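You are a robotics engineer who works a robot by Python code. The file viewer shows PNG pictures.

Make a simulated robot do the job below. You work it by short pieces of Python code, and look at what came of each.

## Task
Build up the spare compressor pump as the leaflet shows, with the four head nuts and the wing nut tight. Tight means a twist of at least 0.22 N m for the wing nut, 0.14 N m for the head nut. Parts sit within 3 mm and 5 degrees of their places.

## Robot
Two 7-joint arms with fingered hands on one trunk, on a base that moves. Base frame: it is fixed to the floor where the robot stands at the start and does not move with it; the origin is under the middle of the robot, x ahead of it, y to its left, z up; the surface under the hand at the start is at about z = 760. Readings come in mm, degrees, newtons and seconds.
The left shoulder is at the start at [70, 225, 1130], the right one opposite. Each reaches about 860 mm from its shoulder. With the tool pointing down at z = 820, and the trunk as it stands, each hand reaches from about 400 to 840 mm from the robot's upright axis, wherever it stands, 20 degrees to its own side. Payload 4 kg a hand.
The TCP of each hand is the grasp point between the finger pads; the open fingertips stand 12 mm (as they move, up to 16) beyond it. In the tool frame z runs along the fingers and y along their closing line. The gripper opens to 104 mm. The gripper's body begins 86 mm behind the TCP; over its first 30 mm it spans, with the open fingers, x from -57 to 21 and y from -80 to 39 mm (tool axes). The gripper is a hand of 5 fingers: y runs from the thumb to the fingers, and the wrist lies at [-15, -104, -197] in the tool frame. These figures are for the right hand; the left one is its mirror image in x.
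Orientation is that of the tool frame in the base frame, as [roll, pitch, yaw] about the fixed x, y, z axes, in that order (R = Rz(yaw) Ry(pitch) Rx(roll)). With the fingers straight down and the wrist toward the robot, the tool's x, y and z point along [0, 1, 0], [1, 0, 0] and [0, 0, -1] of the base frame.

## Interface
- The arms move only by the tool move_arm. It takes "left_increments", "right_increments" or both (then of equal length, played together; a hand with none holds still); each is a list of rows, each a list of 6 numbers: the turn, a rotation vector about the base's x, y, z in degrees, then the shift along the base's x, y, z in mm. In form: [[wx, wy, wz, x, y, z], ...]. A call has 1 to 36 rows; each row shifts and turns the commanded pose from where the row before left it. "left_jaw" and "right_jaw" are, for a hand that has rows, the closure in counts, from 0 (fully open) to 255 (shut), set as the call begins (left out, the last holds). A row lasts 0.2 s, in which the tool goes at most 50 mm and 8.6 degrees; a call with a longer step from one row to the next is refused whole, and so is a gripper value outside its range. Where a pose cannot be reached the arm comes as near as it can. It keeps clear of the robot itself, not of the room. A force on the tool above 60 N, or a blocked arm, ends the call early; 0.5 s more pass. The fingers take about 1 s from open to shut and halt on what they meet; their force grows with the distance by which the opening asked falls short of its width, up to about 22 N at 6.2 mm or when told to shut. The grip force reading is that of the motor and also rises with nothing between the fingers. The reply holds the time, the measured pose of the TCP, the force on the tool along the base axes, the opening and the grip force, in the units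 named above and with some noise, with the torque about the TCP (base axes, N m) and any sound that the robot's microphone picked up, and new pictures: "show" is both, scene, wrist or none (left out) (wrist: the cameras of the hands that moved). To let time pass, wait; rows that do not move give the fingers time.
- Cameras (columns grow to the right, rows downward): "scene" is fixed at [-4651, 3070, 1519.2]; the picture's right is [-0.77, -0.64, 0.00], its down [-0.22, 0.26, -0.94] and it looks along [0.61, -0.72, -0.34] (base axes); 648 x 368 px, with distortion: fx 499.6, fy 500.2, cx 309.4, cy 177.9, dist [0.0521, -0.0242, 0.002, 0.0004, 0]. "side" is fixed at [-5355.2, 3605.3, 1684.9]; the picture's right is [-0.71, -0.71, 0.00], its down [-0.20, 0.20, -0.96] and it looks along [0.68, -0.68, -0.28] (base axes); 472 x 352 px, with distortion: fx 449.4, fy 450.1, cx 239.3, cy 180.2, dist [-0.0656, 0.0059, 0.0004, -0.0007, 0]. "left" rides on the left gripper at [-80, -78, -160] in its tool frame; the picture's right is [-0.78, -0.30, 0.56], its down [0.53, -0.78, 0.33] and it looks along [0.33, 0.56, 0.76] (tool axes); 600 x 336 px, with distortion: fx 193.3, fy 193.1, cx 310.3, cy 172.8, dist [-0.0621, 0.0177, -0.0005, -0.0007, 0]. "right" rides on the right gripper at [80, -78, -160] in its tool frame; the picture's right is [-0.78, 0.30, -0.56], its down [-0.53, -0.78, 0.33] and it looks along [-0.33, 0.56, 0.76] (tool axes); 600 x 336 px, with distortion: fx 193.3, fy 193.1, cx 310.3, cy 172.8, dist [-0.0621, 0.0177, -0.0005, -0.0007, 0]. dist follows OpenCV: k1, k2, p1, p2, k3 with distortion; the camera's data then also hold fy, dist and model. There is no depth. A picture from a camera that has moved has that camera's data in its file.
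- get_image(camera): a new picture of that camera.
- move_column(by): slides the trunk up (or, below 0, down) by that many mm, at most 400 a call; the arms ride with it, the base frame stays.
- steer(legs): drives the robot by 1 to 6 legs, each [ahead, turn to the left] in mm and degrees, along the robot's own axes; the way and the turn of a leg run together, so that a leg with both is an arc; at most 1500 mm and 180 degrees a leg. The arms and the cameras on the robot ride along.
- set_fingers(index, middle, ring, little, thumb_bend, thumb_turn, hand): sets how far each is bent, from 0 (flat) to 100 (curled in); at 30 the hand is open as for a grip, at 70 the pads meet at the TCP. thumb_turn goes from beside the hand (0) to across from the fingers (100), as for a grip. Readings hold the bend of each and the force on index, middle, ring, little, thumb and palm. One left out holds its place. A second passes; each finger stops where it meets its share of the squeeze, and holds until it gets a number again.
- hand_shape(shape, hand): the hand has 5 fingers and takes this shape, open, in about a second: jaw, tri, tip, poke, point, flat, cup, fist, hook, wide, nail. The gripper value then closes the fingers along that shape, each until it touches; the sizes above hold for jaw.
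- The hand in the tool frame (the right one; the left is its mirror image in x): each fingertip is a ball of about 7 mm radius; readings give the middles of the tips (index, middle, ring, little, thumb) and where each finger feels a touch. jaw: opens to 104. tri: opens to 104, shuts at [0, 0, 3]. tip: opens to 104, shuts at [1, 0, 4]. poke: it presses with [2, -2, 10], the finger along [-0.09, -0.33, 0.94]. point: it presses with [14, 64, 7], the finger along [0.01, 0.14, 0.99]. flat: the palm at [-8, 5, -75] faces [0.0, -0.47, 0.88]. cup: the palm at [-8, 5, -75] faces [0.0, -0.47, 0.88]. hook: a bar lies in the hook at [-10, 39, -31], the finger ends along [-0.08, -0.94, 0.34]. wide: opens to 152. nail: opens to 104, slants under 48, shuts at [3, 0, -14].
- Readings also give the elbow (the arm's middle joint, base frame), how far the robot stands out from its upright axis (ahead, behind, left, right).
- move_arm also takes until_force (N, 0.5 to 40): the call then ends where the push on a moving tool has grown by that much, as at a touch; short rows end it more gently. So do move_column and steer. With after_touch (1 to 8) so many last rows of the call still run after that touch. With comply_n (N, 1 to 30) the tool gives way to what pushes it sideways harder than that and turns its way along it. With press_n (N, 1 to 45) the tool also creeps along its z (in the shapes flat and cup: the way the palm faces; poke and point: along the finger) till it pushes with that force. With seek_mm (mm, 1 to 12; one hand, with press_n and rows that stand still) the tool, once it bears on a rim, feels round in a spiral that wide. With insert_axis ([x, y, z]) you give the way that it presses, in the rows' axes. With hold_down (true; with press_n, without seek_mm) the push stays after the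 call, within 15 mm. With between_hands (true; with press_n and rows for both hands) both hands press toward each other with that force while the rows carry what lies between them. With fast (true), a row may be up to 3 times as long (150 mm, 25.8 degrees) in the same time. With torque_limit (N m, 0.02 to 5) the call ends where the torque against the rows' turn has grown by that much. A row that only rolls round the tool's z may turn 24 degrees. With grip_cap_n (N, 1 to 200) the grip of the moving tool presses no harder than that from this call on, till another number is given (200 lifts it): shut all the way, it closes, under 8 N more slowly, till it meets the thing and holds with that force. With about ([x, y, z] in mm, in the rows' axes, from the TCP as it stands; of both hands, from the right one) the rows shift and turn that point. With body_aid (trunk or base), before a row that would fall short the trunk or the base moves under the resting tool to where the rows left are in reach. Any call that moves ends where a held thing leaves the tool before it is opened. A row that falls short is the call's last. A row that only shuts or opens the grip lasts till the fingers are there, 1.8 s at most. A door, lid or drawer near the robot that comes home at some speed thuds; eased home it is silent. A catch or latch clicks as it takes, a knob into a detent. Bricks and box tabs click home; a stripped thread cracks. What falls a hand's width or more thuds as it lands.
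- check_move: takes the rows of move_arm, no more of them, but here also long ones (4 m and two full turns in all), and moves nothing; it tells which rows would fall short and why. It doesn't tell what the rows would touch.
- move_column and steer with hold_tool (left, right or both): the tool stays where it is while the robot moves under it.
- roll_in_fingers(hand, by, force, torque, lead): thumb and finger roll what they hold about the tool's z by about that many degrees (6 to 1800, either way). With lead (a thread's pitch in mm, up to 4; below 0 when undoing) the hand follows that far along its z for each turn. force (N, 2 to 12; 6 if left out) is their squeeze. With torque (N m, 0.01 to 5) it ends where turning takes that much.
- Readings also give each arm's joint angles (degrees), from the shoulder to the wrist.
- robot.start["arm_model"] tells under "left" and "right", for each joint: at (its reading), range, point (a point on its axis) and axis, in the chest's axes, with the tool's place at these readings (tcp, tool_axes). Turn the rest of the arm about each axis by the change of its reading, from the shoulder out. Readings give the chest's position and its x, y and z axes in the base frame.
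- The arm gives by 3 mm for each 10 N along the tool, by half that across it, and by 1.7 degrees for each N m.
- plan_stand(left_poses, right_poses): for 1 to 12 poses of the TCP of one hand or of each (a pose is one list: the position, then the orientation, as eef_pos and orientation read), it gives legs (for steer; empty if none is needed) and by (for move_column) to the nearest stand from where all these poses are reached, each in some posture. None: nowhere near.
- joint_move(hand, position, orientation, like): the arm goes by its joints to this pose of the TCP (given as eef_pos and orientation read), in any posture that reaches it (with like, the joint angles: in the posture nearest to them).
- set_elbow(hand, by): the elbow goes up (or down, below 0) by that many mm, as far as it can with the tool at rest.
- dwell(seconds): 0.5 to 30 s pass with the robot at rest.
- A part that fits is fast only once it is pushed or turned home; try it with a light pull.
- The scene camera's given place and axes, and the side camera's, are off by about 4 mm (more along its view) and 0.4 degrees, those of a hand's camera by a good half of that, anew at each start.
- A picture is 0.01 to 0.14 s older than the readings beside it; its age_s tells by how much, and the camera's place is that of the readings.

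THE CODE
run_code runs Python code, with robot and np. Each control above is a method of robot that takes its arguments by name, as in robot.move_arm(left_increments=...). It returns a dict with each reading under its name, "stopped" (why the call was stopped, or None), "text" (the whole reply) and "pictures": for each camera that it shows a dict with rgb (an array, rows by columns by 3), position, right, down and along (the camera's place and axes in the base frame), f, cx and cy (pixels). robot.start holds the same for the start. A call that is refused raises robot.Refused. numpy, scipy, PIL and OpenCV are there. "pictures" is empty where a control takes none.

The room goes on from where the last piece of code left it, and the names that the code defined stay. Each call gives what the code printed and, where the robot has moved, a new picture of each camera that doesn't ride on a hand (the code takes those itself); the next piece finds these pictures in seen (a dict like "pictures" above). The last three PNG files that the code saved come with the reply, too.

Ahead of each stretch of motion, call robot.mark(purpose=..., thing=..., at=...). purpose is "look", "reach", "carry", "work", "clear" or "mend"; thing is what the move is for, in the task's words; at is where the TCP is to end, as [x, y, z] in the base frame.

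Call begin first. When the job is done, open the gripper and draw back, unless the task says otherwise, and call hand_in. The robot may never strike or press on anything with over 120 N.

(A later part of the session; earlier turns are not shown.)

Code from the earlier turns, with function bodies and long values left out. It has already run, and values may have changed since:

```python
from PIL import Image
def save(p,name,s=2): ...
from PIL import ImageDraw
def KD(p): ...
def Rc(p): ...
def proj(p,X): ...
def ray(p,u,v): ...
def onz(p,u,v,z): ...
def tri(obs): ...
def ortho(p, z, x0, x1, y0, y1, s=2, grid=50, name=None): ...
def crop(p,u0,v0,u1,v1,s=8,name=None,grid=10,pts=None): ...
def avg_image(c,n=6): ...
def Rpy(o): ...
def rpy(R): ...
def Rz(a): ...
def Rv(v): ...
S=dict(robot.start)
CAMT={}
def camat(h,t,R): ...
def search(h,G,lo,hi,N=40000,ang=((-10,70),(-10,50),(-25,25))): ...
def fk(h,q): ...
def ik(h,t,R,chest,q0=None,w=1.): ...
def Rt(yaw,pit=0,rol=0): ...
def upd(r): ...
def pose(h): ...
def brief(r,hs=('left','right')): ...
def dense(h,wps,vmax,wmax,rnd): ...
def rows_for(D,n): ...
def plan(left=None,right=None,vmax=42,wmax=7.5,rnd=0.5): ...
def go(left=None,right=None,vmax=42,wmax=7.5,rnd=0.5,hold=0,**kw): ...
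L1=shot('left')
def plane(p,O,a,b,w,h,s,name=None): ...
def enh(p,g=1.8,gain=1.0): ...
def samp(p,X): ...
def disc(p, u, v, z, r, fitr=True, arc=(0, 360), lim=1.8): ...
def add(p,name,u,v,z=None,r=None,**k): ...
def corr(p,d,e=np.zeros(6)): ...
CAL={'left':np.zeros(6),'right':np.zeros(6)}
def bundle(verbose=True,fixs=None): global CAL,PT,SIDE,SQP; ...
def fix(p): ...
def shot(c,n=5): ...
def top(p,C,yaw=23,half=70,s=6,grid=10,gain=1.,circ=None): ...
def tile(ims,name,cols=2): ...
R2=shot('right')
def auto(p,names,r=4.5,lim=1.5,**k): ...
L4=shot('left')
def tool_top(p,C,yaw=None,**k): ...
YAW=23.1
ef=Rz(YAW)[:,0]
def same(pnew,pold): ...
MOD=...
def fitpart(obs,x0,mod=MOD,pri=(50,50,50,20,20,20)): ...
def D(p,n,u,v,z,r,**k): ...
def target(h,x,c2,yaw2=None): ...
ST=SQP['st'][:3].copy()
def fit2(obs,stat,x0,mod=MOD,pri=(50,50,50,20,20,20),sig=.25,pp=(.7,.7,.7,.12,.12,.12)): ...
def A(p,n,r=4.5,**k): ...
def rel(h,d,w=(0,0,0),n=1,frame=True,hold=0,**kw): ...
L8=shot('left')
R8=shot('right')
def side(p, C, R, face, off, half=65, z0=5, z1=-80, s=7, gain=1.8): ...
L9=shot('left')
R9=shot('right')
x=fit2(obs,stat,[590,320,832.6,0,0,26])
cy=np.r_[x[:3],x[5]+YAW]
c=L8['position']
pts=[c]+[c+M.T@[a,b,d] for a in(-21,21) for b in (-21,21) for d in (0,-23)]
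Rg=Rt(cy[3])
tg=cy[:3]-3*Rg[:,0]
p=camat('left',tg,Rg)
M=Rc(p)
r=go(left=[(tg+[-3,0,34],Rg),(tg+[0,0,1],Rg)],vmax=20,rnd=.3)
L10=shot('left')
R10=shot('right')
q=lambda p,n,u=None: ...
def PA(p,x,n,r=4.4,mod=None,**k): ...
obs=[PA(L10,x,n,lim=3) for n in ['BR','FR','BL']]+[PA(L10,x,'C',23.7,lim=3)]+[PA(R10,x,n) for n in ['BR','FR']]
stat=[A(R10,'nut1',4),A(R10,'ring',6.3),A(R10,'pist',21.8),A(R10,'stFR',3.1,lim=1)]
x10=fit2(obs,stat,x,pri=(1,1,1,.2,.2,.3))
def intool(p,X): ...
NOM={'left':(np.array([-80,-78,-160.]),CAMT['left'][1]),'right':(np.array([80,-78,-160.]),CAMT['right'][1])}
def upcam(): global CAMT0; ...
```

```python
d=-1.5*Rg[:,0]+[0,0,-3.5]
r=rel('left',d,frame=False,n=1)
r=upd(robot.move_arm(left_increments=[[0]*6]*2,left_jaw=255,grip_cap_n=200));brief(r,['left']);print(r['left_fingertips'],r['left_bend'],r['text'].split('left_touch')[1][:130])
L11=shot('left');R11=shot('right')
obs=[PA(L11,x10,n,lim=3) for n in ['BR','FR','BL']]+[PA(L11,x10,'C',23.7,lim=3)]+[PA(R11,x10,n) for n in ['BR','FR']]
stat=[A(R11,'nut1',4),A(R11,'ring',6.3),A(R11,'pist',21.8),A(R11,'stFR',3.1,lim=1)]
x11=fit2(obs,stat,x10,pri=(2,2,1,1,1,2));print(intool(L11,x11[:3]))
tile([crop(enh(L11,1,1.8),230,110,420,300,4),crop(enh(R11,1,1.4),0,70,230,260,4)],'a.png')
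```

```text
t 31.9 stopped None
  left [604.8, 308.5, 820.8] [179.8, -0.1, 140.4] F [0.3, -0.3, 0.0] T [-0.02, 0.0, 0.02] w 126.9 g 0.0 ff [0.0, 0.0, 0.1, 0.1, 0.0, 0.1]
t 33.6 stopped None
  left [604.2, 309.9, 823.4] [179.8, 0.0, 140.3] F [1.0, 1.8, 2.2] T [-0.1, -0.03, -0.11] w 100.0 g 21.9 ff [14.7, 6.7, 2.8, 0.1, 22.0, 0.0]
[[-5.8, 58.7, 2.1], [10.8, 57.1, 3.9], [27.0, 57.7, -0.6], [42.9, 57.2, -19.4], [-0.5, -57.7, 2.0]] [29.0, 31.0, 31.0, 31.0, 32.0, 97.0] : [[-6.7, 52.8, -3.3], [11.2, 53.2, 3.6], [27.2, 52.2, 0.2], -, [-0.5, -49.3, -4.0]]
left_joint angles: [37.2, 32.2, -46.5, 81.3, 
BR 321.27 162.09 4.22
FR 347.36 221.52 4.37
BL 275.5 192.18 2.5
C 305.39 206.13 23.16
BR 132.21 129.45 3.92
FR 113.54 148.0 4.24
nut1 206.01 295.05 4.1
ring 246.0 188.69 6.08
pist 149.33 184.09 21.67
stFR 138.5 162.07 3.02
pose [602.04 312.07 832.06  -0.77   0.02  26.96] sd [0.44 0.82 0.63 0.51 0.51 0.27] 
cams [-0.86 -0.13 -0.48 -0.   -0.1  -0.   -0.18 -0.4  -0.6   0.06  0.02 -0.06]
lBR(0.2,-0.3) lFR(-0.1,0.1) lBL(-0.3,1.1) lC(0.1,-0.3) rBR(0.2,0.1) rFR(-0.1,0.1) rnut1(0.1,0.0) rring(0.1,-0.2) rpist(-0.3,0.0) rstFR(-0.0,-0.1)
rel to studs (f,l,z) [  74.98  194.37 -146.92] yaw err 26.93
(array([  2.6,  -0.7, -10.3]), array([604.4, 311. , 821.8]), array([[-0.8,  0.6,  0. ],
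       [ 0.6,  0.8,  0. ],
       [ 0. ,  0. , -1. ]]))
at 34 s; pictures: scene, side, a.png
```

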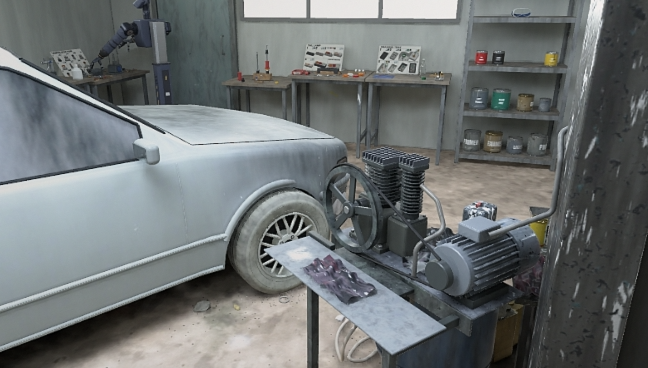

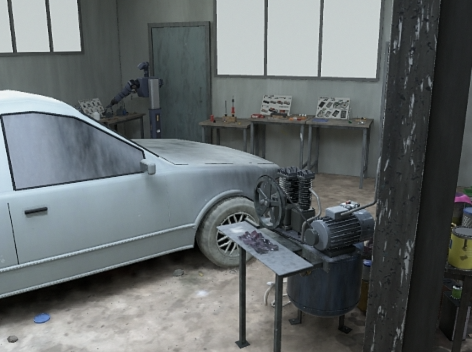

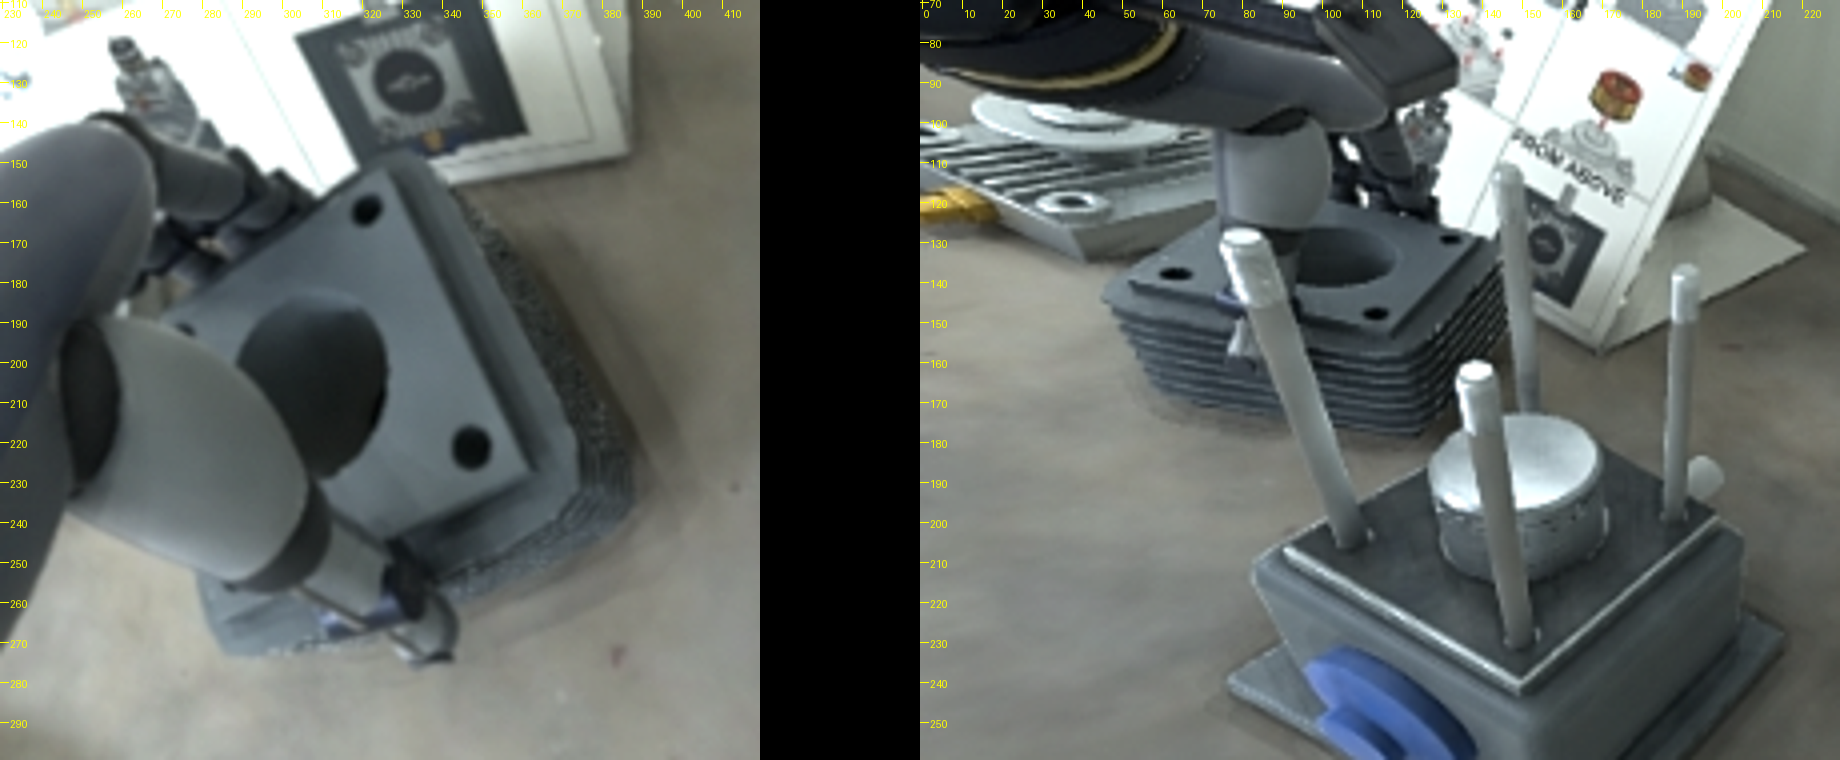

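```python
robot.mark(purpose='carry',thing='cylinder',at=[610,101,920])
t,R=pose('left')
r=go(left=[(t+[-4,0,40],R)],vmax=14,hold=2);print(r['left_fingertips'],r['text'].split('left_touch')[1][:130])
L12=shot('left');R12=shot('right')
print([D(L12,n,u,v,872,rr) for n,u,v,rr in [('BR',321.3,162.1,4.4),('FR',347.4,221.5,4.4),('C',305.4,206,23.5)]] and '')
tile([crop(enh(L12,1,1.8),230,110,420,300,4),crop(enh(R12,1,1.4),0,50,230,240,4)],'a.png')
```

```text
t 35.1 stopped stopped in row 6 (left hand): the held thing left the tool; the commanded pose is now the measured one
  left [601.7, 308.5, 855.0] [179.7, -0.1, 140.4] F [-0.2, -0.6, 0.1] T [-0.01, 0.0, -0.01] w 35.4 g 0.1 ff [0.0, 0.0, 0.1, 0.0, 0.1, 0.0]
Traceback (most recent call last):
  File "code39", line 4, in <module>
    r=go(left=[(t+[-4,0,40],R)],vmax=14,hold=2);print(r['left_fingertips'],r['text'].split('left_touch')[1][:130])
                                                                           ~~~~~~~~~~~~~~~~~~~~~~~~~~~~~^^^
IndexError: list index out of range
at 35 s; pictures: scene, side
```

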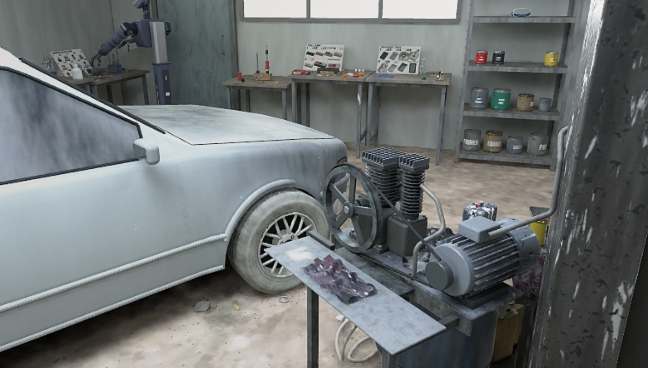

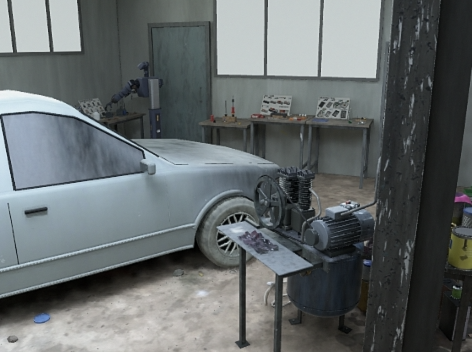

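```python
print(r['text'])
L12=shot('left');R12=shot('right')
tile([crop(enh(L12,1,1.8),230,110,420,300,4),crop(enh(R12,1,1.4),0,50,230,240,4)],'a.png')
```

```text
time: 35.1
left_eef_pos: [601.7, 308.5, 855.0]
left_orientation: [179.7, -0.1, 140.4]
left_contact_force: [-0.2, -0.6, 0.1]
left_torque: [-0.01, 0.0, -0.01]
left_grip_width: 35.4
left_grip_force: 0.1
left_shape: wide
left_bend: [45.0, 53.0, 38.0, 32.0, 67.0, 100.0]
left_finger forces: [0.0, 0.0, 0.1, 0.0, 0.1, 0.0]
left_fingertips: [[-5.8, 38.1, 4.6], [10.3, 29.3, 4.3], [27.9, 49.0, 0.4], [42.8, 54.8, -18.0], [0.4, -13.8, 3.1]]
left_joint angles: [38.8, 34.1, -46.0, 86.4, 12.1, -90.3, 82.7]
left_elbow: [257.2, 396.1, 1040.1]
right_eef_pos: [688.8, -75.8, 1000.1]
right_orientation: [159.1, -14.9, 126.0]
right_contact_force: [1.2, -0.7, -0.6]
right_torque: [0.01, -0.03, -0.02]
right_grip_width: 103.8
right_grip_force: 0.0
right_shape: jaw
right_bend: [30.0, 30.0, 30.0, 30.0, 30.0, 97.0]
right_finger forces: [0.1, 0.0, 0.1, 0.1, 0.0, 0.0]
right_fingertips: [[5.3, 57.7, 3.6], [-10.6, 59.7, 3.7], [-27.4, 59.2, 0.8], [-42.5, 57.4, -19.4], [0.0, -58.6, 1.9]]
right_joint angles: [79.1, 36.1, -92.4, 76.8, -88.3, 20.6, -172.2]
right_elbow: [341.7, -402.2, 1197.7]
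left joints allow a turn about the tool's z of: [160.0, -90.0]
trunk travel left (down, up): [-746.0, 194.0]
robot x, y, heading: [-2.9, 2.7, 0.2]
stands out: [768.0, 270.0, 479.0, 473.0]
chest position: [-0.3, 0.6, 1250.9]
chest axes: [[1.0, 0.0, 0.0001], [0.0, 1.0, 0.0003], [-0.0001, -0.0003, 1.0]]
stopped in row 6 (left hand): the held thing left the tool; the commanded pose is now the measured one
at 36 s; pictures: a.png
```

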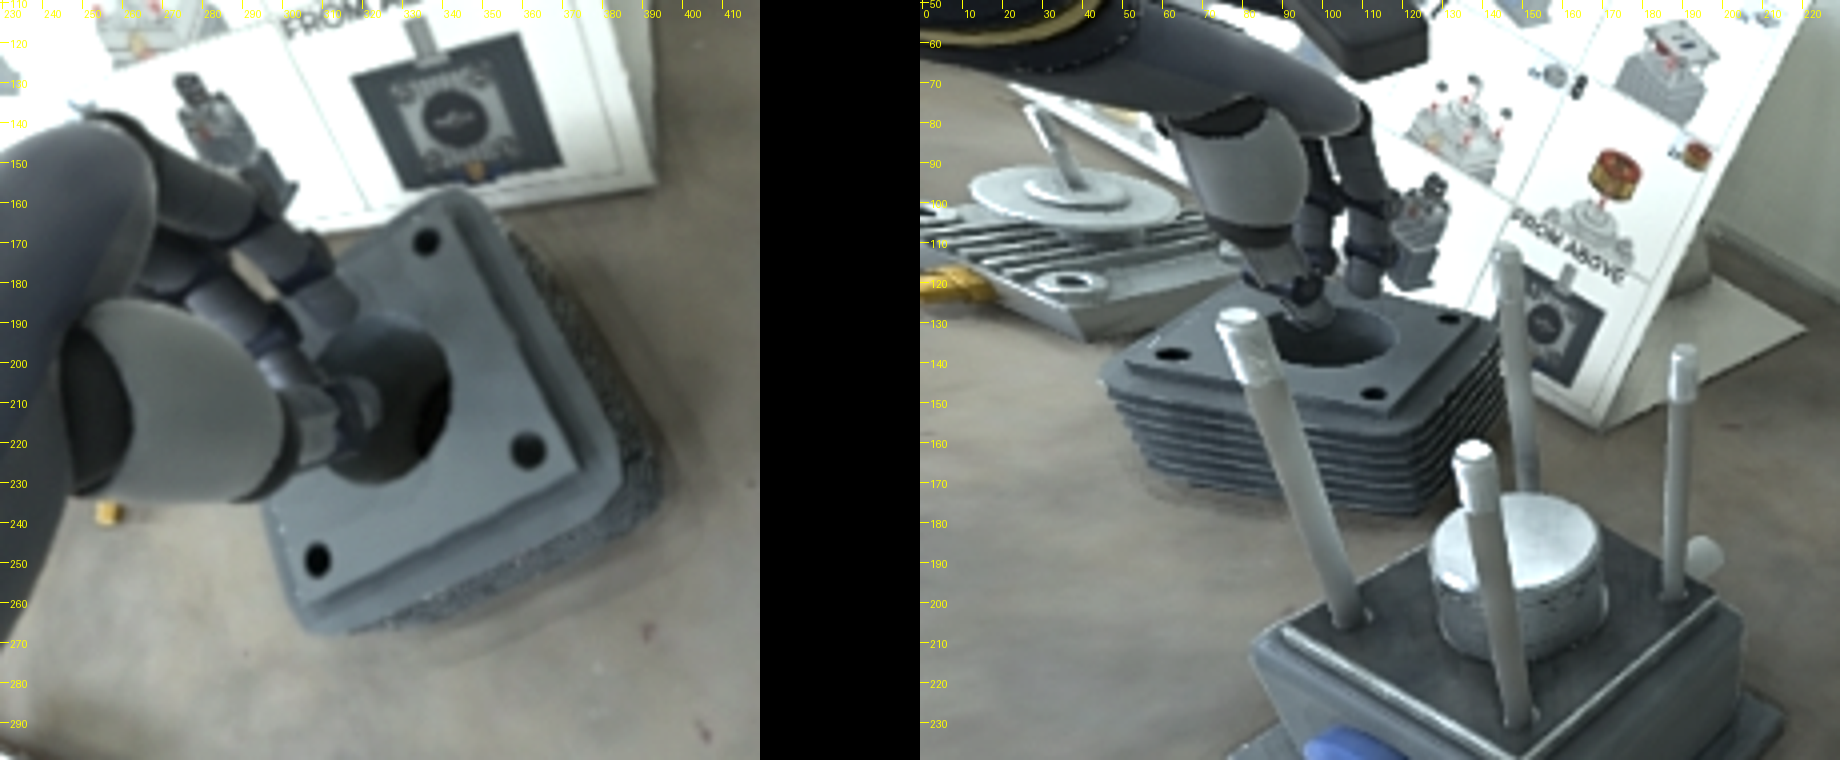

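```python
def handplane(p,xt,s=4,gain=2.):
    _,t_,R_=intool(p,[0,0,0])
    im=plane(p,t_+R_@[xt,-95,-100],R_[:,1],R_[:,2],190,125,s)
    im=Image.fromarray(np.clip(np.asarray(im)*gain,0,255).astype(np.uint8));d=ImageDraw.Draw(im,'RGBA')
    for g in range(-90,91,10): d.line([((g+95)*s,0),((g+95)*s,im.height)],fill=(255,255,0,45));d.text(((g+95)*s+2,2),str(g),fill=(255,255,0))
    for g in range(-100,21,10): d.line([(0,(g+100)*s),(im.width,(g+100)*s)],fill=(255,255,0,45));d.text((2,(g+100)*s),str(g),fill=(255,255,0))
    return im
tile([handplane(R2,2,gain=1.5),handplane(L4,-2),handplane(L11,-2),handplane(L10,-2),handplane(L12,-2),handplane(L1,-2)],'a.png')
```

```text
at 36 s; pictures: a.png
```

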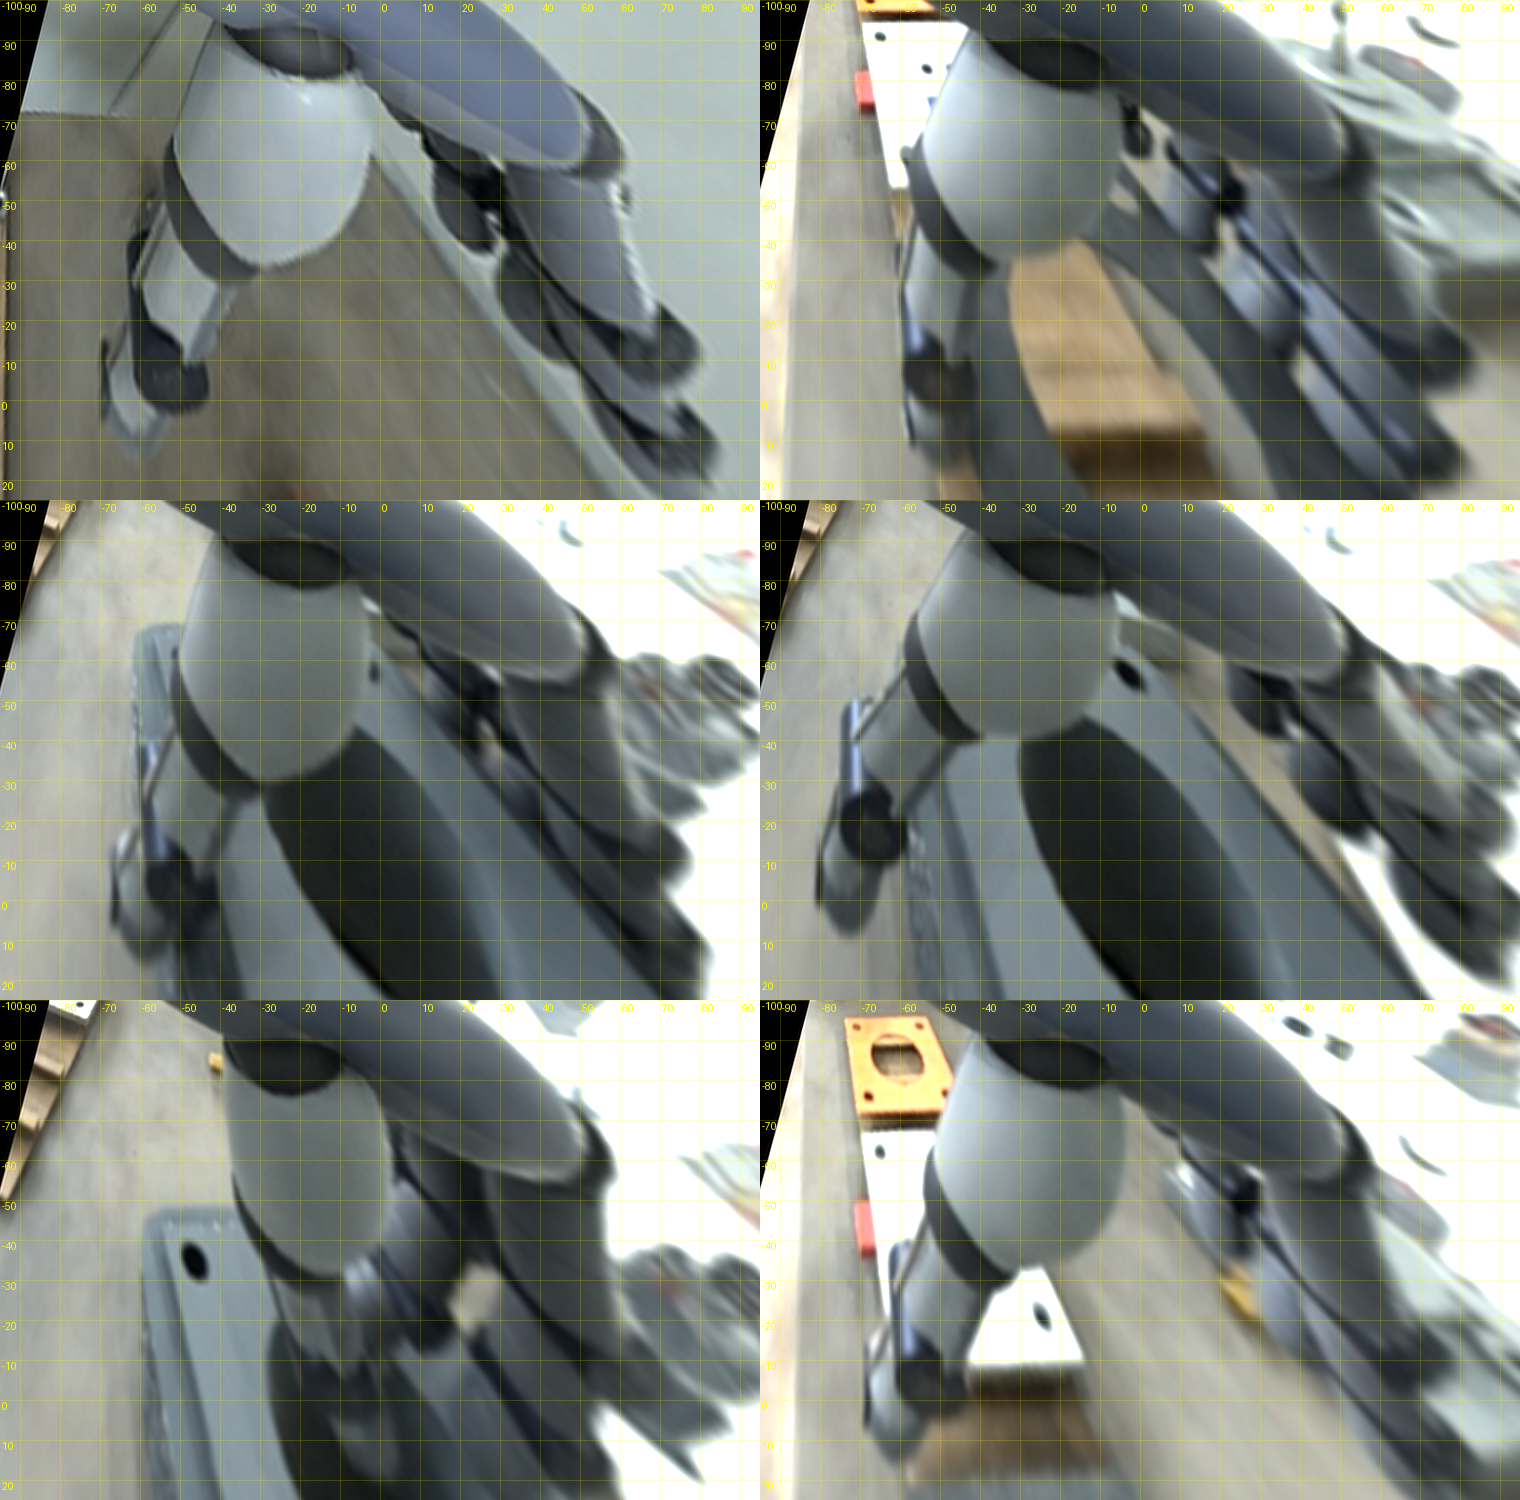

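```python
def RS(p): return [A(p,'nut1',4),A(p,'ring',6.3),A(p,'pist',21.8),A(p,'stFR',3.1,lim=1.2)]
obs=[PA(L12,x11,n,lim=3) for n in ['BR','FR','FL']]+[PA(R12,x11,n,lim=2) for n in ['BR','FR','FL']]
x12=fit2(obs,RS(R12),np.r_[x11[:2],832.8,0,0,27],pri=(3,3,.7,.2,.2,3));o_,tt,RR=intool(L12,x12[:3]);print(o_,tt,pose('left')[0])
```

```text
BR 336.1 170.05 4.26
FR 361.58 222.24 4.39
FL 308.93 249.66 4.26
BR 131.78 129.32 4.19
FR 112.99 148.03 4.23
FL 62.79 138.16 4.39
nut1 205.73 295.18 3.99
ring 245.92 188.6 6.22
pist 149.02 184.02 21.64
stFR 137.92 161.91 3.04
pose [601.69 312.12 832.55  -0.02  -0.04  27.43] sd [0.41 0.66 0.49 0.19 0.18 0.22] 
cams [-0.47  0.45 -0.1  -0.05 -0.04  0.03 -0.1  -0.22 -0.58  0.09  0.02 -0.04]
lBR(0.1,-0.0) lFR(-0.1,-0.0) lFL(-0.0,0.1) rBR(0.1,0.0) rFR(0.2,0.0) rFL(-0.1,-0.1) rnut1(0.2,-0.0) rring(0.1,-0.1) rpist(-0.3,0.1) rstFR(-0.0,-0.0)
rel to studs (f,l,z) [  74.68  194.55 -146.43] yaw err 27.4
[ 1.2  2.6 23.5] [601.  309.3 856. ] [601.7 308.5 855. ]
at 36 s; pictures: none, as the robot has not moved
```

```python
robot.mark(purpose='mend',thing='cylinder',at=[605,313,810])
d=RR@[-1.8,5.6,0]
rows=[np.r_[0,0,.03,d/5].tolist()]*5+[[0,0,0,0,0,z] for z in (-8,-15,-15,-8)]
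r=upd(robot.move_arm(left_increments=rows,left_jaw=22));brief(r,['left']);print(r['left_fingertips'])
def touch(r,h='left'): return [l for l in r['text'].split('\n') if l.startswith(h+'_touch')]
r=upd(robot.move_arm(left_increments=[[0]*6]*3,left_jaw=255));brief(r,['left']);print(r['left_fingertips'],r['left_bend'],touch(r))
L13=shot('left');R13=shot('right')
tile([crop(enh(L13,1,1.8),230,110,420,300,4),crop(enh(R13,1,1.4),0,50,230,240,4)],'a.png')
```

```text
t 38.6 stopped None
  left [606.4, 310.9, 809.8] [179.8, -0.1, 140.4] F [0.7, -0.1, 0.3] T [-0.03, 0.01, -0.01] w 138.7 g 0.0 ff [0.1, 0.1, 0.0, 0.1, 0.0, 0.0]
[[-5.4, 75.7, -8.9], [11.0, 77.0, -8.7], [28.0, 77.2, -10.7], [44.6, 72.5, -32.8], [-0.3, -77.2, -8.4]]
t 40.8 stopped None
  left [607.7, 310.9, 811.4] [179.9, 0.0, 140.4] F [0.7, 0.5, 4.0] T [0.06, -0.06, -0.03] w 102.3 g 5.5 ff [9.8, 1.1, 1.1, 0.1, 9.8, 0.0]
[[-5.6, 61.9, 1.4], [11.0, 54.9, 3.5], [27.0, 53.4, -0.8], [42.1, 59.1, -20.0], [-1.2, -64.2, 0.0]] [27.0, 34.0, 34.0, 28.0, 34.0, 97.0] ['left_touch: [[-6.9, 48.9, -14.3], [11.3, 48.1, 3.7], [27.2, 47.7, -0.6], -, [-1.0, -53.6, -14.6]]']
at 41 s; pictures: scene, side, a.png
```

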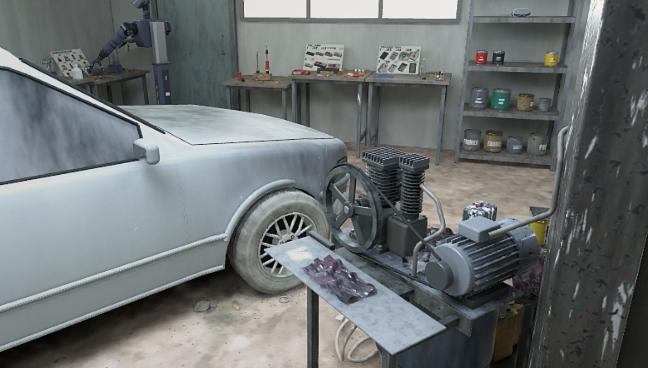

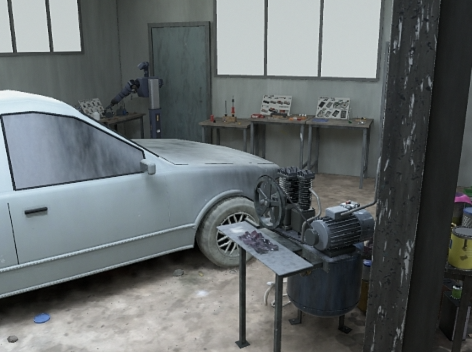

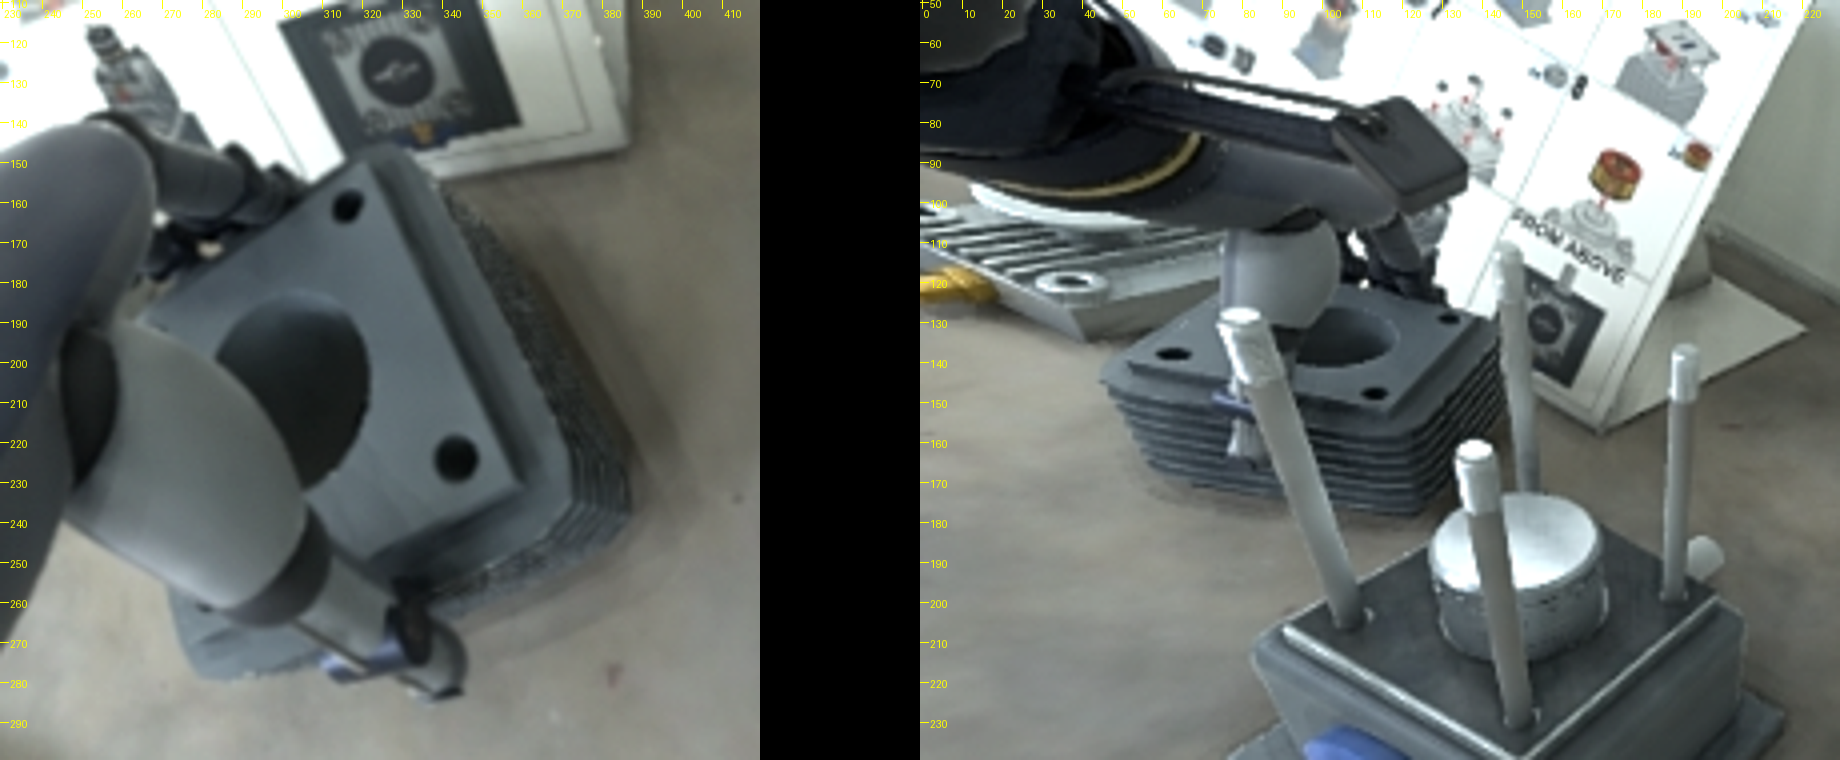

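```python
cy=np.r_[x12[:3],x12[5]+YAW];TH=13
Rg=Rt(cy[3],-TH);u=Rz(cy[3])[:,0];v=Rz(cy[3])[:,1]
tg=cy[:3]+37*u-[0,0,20]-1*v
chest=np.array(S['chest position']);q=S['left_joint angles']
for t_,R_ in [(tg,Rg),(tg+[0,0,120],Rg),(tg+[0,-60,220],Rt(40,-TH)),(ST+37*ef+[0,0,65],Rt(YAW,-TH)),(ST+37*ef+[0,0,-72],Rt(YAW,-TH))]:
    q,e,mg,elb=ik('left',t_,R_,chest,q);print(t_,q.round(),round(e,1),round(mg),elb.round())
t,R=pose('left')
a=plan(left=[(t+[0,0,48],R),(tg+[0,0,46],Rg),(tg,Rg),(tg+[0,0,120],Rg),(tg+[0,-60,230],Rt(40,-TH)),(ST+37*ef+[0,0,65],Rt(YAW,-TH)),(ST+37*ef+[0,0,-72],Rt(YAW,-TH))])
print(robot.check_move(**a)['text'])
```

```text
[626.  340.  812.6] [ 47.  35. -52.  65.  32. -77.  75.] 0.0 38 [ 285.  400. 1070.]
[626.  340.  932.6] [ 62.  43. -63.  77.  46. -88.  79.] 0.0 27 [ 298.  439. 1142.]
[ 626.   280.  1032.6] [ 89.  44. -89.  84.  66. -86.  81.] 0.0 29 [ 322.  439. 1247.]
[ 643.4  118.4 1044. ] [ 96.  24. -97.  76.  73. -80.  78.] 0.0 35 [ 378.  341. 1278.]
[643.4 118.4 907. ] [ 75.  22. -89.  71.  55. -75.  78.] 0.0 40 [ 373.  331. 1172.]
every row is in reach
left fingertips at the last pose, as now bent (base frame): [[700.0, 137.0, 890.0], [686.0, 149.0, 890.0], [680.0, 164.0, 893.0], [682.0, 182.0, 911.0], [584.0, 94.0, 919.0]]
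at 41 s; pictures: scene, side
```

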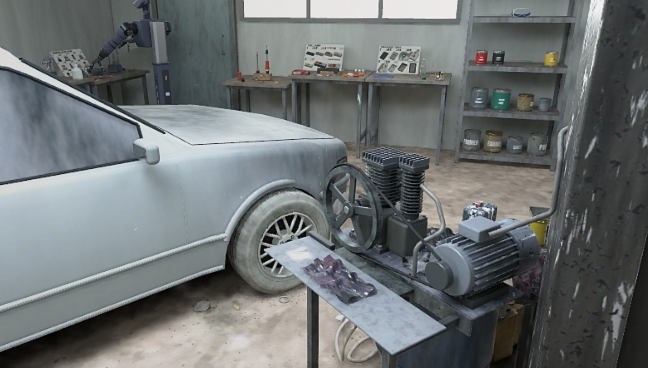

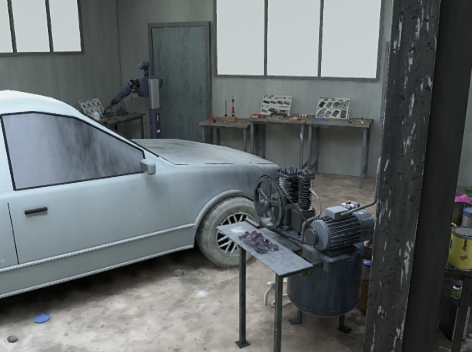

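```python
robot.mark(purpose='mend',thing='cylinder',at=tg.tolist())
rows=[[0]*6]+[[0,0,0,0,0,z] for z in (5,15,18,12)]
r=upd(robot.move_arm(left_increments=rows,left_jaw=40));brief(r,['left'])
r=go(left=[(tg+[0,0,49],Rg)],vmax=14,wmax=4,left_jaw=170);print(r['left_fingertips'])
L14=shot('left');R14=shot('right')
tile([crop(enh(L14,1,1.8),230,110,420,300,4),crop(enh(R14,1,1.4),0,50,230,240,4)],'a.png')
```

```text
t 43.0 stopped None
  left [606.8, 311.3, 859.6] [179.8, -0.1, 140.4] F [0.7, 0.1, -0.2] T [0.01, -0.02, -0.02] w 127.9 g 0.1 ff [0.1, 0.0, 0.0, 0.0, 0.0, 0.1]
t 44.7 stopped None
  left [624.8, 340.4, 862.1] [-166.9, 0.0, 140.6] F [0.2, -0.1, -0.1] T [0.0, 0.01, 0.01] w 50.8 g 0.0 ff [0.0, 0.1, 0.0, 0.1, 0.1, 0.1]
[[-5.3, 30.9, 4.5], [11.0, 31.5, 3.1], [28.1, 32.7, 0.4], [42.9, 35.3, -12.2], [0.9, -33.6, 3.4]]
at 45 s; pictures: scene, side, a.png
```

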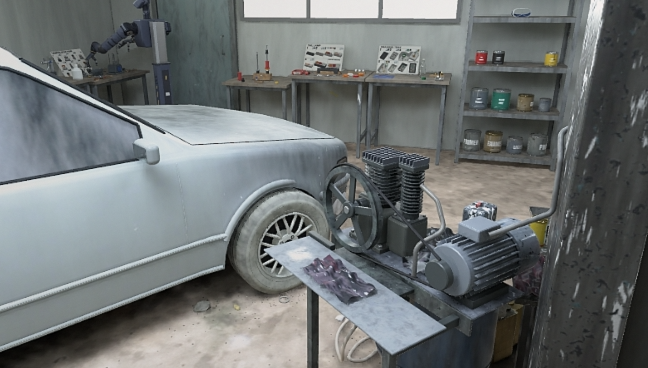

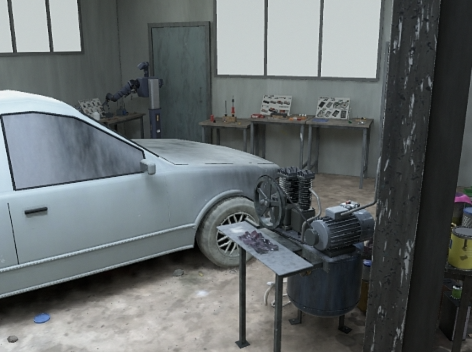

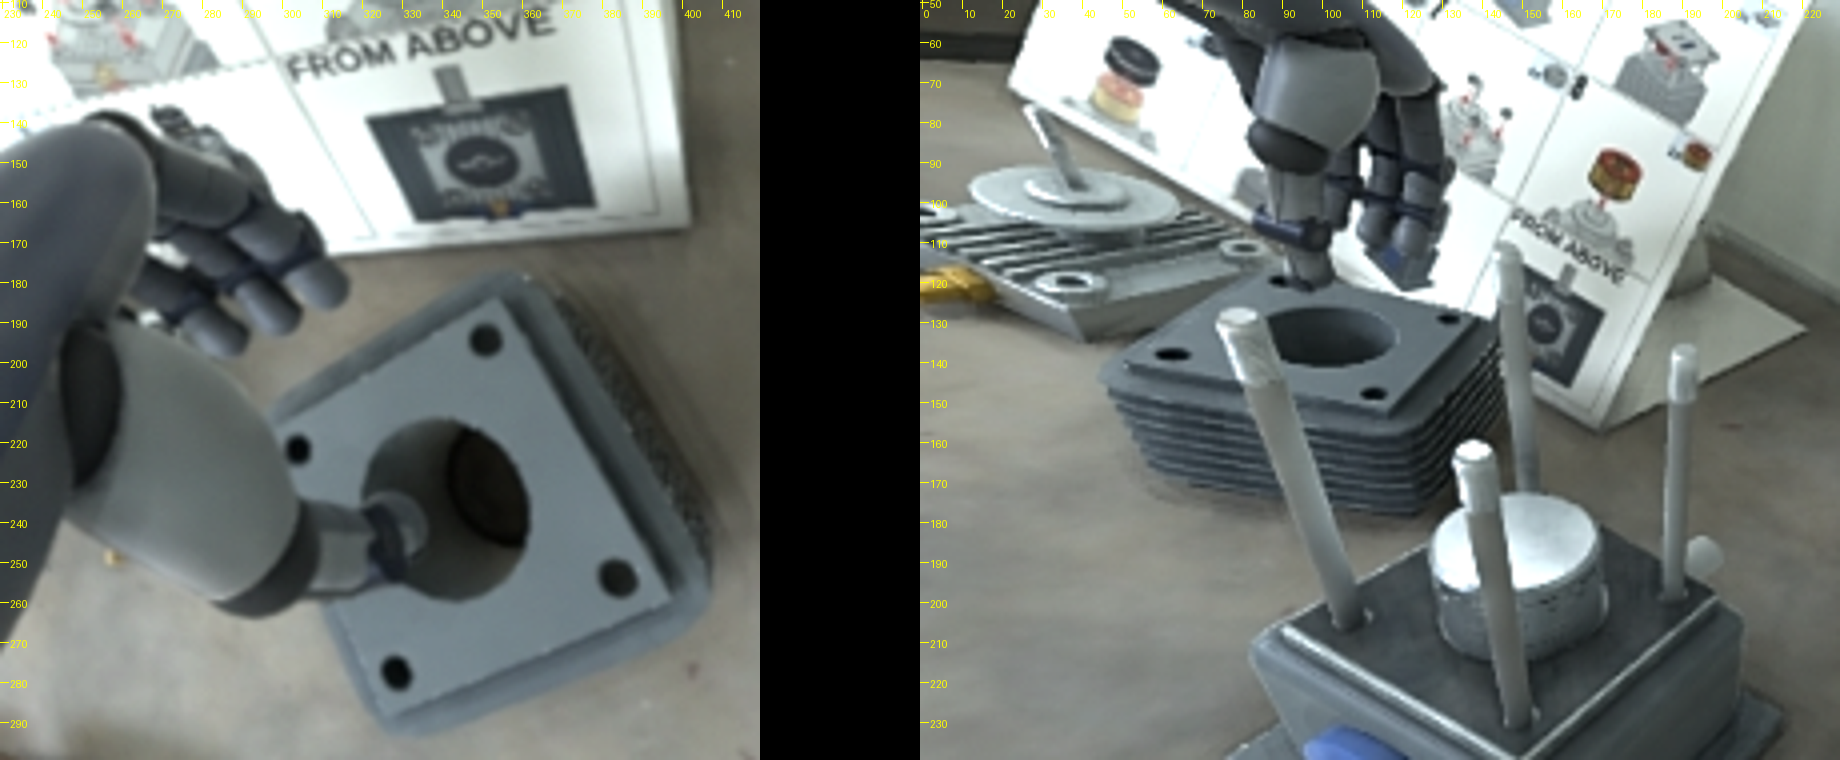

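```python
obs=[PA(L14,x12,n,lim=3) for n in ['BR','FR','FL','BL']]+[PA(R14,x12,n,lim=2) for n in ['BR','FR','FL']]
x14=fit2(obs,RS(R14),np.r_[x12[:2],832.7,0,0,27.4],pri=(3,3,.7,.2,.2,3));o_,tt,RR=intool(L14,x14[:3])
off=Rz(cy[3]).T@(tt-x14[:3]);print('tcp rel. cylinder top',off)
d=Rz(cy[3])@(np.array([37,-1,-20])-off);print(d)
rows=[np.r_[0,0,0,d[:2]/2,-5].tolist(),np.r_[0,0,0,d[:2]/2,-12].tolist()]
r=upd(robot.move_arm(left_increments=rows+[[0,0,0,0,0,(d[2]+17)*k] for k in (.4,.4,.2)]));brief(r,['left'])
r=upd(robot.move_arm(left_increments=[[0]*6]*3,left_jaw=255));brief(r,['left']);print(r['left_fingertips'],r['left_bend'],touch(r))
L15=shot('left');R15=shot('right')
tile([crop(enh(L15,1,1.8),230,110,420,300,4),crop(enh(R15,1,1.4),0,50,230,240,4)],'a.png')
```

```text
BR 350.95 194.64 4.47
FR 383.99 254.12 4.5
FL 328.64 277.85 4.36
BL 304.14 221.97 4.2
BR 131.72 129.34 4.13
FR 113.0 148.03 4.24
FL 62.77 138.16 4.35
nut1 205.73 295.18 3.99
ring 245.89 188.62 6.22
pist 148.98 184.06 21.63
stFR 137.95 161.98 3.05
pose [601.68 312.12 832.69  -0.04  -0.02  27.37] sd [0.41 0.63 0.47 0.18 0.19 0.19] 
cams [-0.1   0.45  0.21 -0.04 -0.02  0.01  0.02 -0.17 -0.59  0.09  0.02 -0.03]
lBR(0.1,0.1) lFR(-0.1,-0.1) lFL(0.0,-0.0) lBL(-0.1,0.1) rBR(0.1,0.0) rFR(0.1,0.0) rFL(-0.1,-0.1) rnut1(0.2,0.0) rring(0.1,-0.1) rpist(-0.3,0.1) rstFR(-0.0,-0.0)
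rel to studs (f,l,z) [  74.67  194.55 -146.3 ] yaw err 27.34
tcp rel. cylinder top [37.1  0.2 28.6]
[  0.8  -0.8 -48.6]
t 46.0 stopped None
  left [625.7, 339.0, 812.2] [-166.9, -0.1, 140.5] F [0.6, 0.5, 0.0] T [0.02, 0.01, -0.05] w 50.8 g 0.0 ff [0.0, 0.1, 0.0, 0.0, 0.0, 0.0]
t 48.0 stopped None
  left [625.6, 339.3, 812.1] [-167.2, 0.0, 140.4] F [-0.7, 0.4, -0.3] T [0.08, -0.08, -0.14] w 23.2 g 22.3 ff [10.7, 5.4, 3.2, 1.1, 20.1, 0.1]
[[-5.9, 21.8, 4.1], [11.1, 22.0, 4.1], [26.9, 21.1, 0.4], [43.2, 18.2, -11.8], [0.1, -15.9, 3.0]] [59.0, 59.0, 60.0, 63.0, 63.0, 100.0] ['left_touch: [[-5.6, 16.9, 5.4], [10.5, 16.6, 5.1], [27.4, 15.8, 1.7], [43.1, 13.6, -10.9], [0.6, -12.3, 2.6]]']
at 48 s; pictures: scene, side, a.png
```

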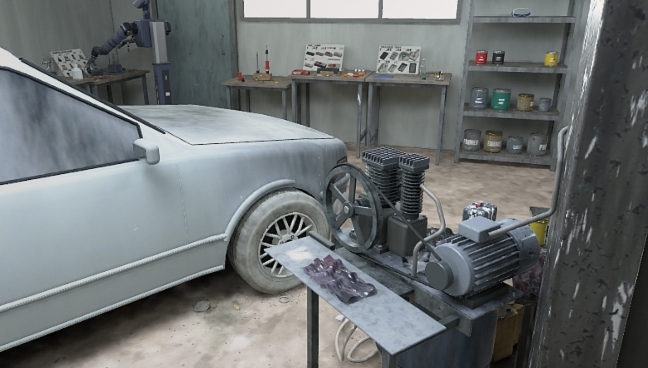

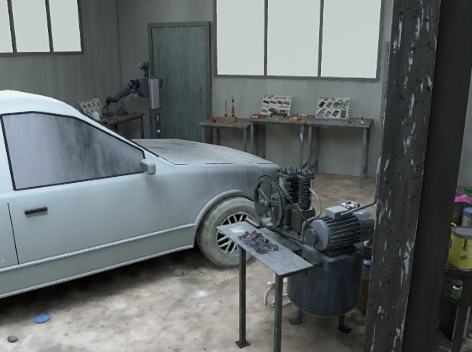

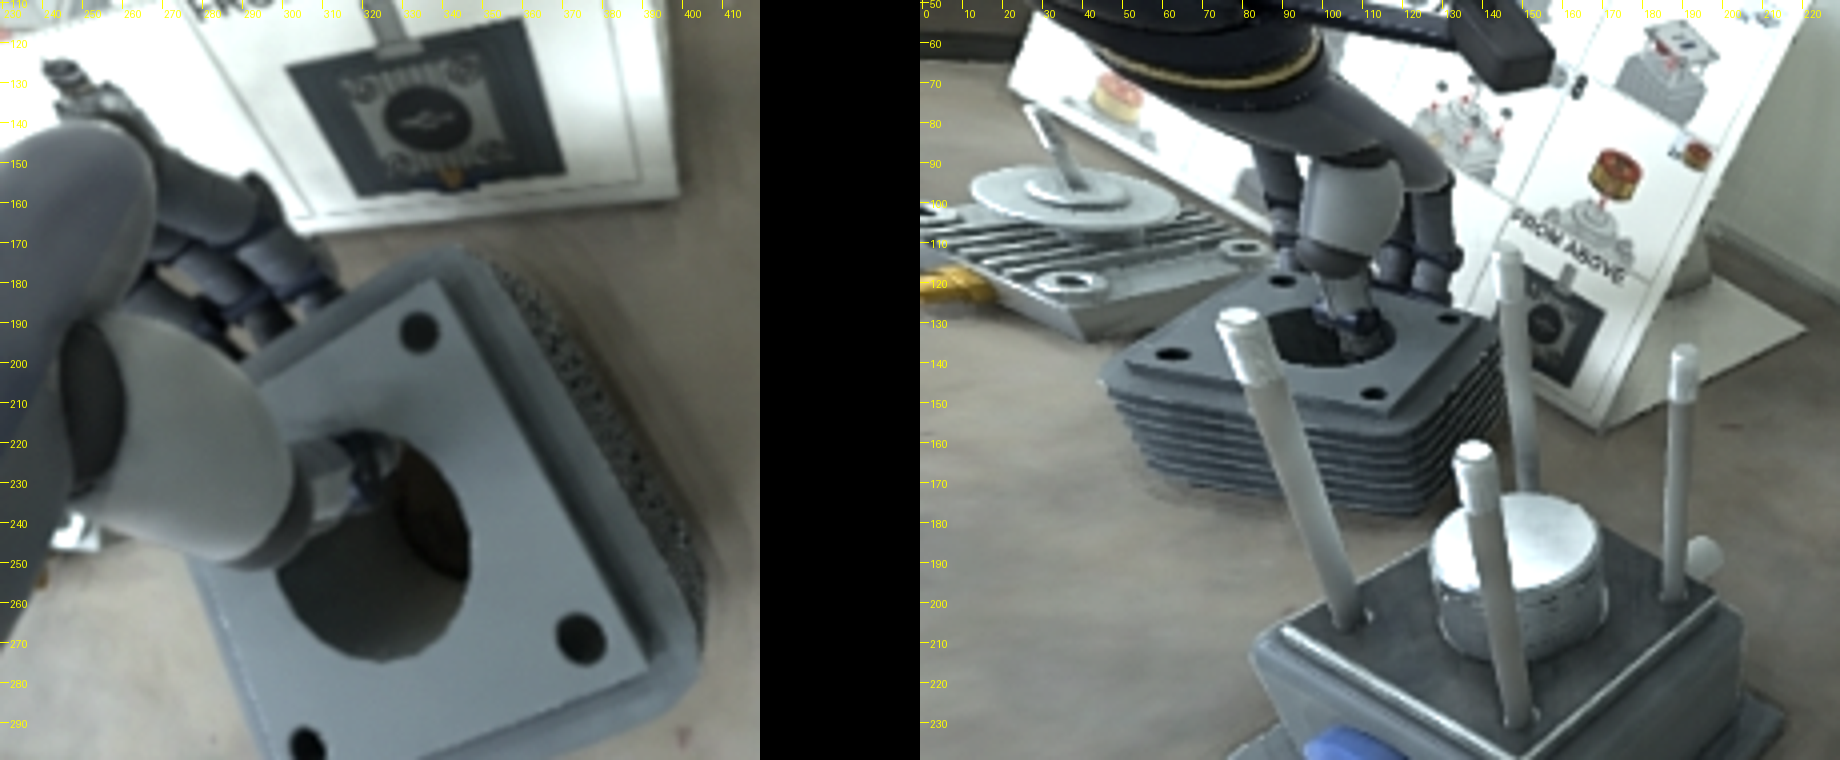

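```python
robot.mark(purpose='carry',thing='cylinder',at=[643,118,907])
r=upd(robot.move_arm(left_increments=[[0,0,0,0,0,z] for z in (2,3,3,3,3)]+[[0]*6]*3));brief(r,['left']);print(r['left_fingertips'],touch(r));print([l for l in r['text'].split('\n') if 'mean' in l])
L16=shot('left');R16=shot('right')
tile([crop(enh(L16,1,1.8),230,130,420,320,4),crop(enh(R16,1,1.4),0,50,230,240,4)],'a.png')
```

```text
t 49.7 stopped None
  left [626.4, 340.1, 824.3] [-167.3, -0.2, 140.5] F [-0.5, -0.8, -18.0] T [0.24, -0.22, -0.04] w 21.7 g 21.9 ff [11.1, 5.5, 2.4, 0.0, 22.6, 0.0]
[[-6.6, 21.8, 3.9], [11.1, 22.0, 4.1], [26.9, 21.1, 0.4], [43.2, 17.0, -11.3], [-1.0, -16.8, 3.2]] ['left_touch: [[-5.8, 17.8, 6.1], [11.5, 16.7, 4.9], [27.5, 15.9, 1.8], -, [-0.6, -13.4, 1.1]]']
['left_mean force: [-1.37, -0.9, -17.73]', 'right_mean force: [0.09, 0.05, 0.04]']
at 50 s; pictures: scene, side, a.png
```

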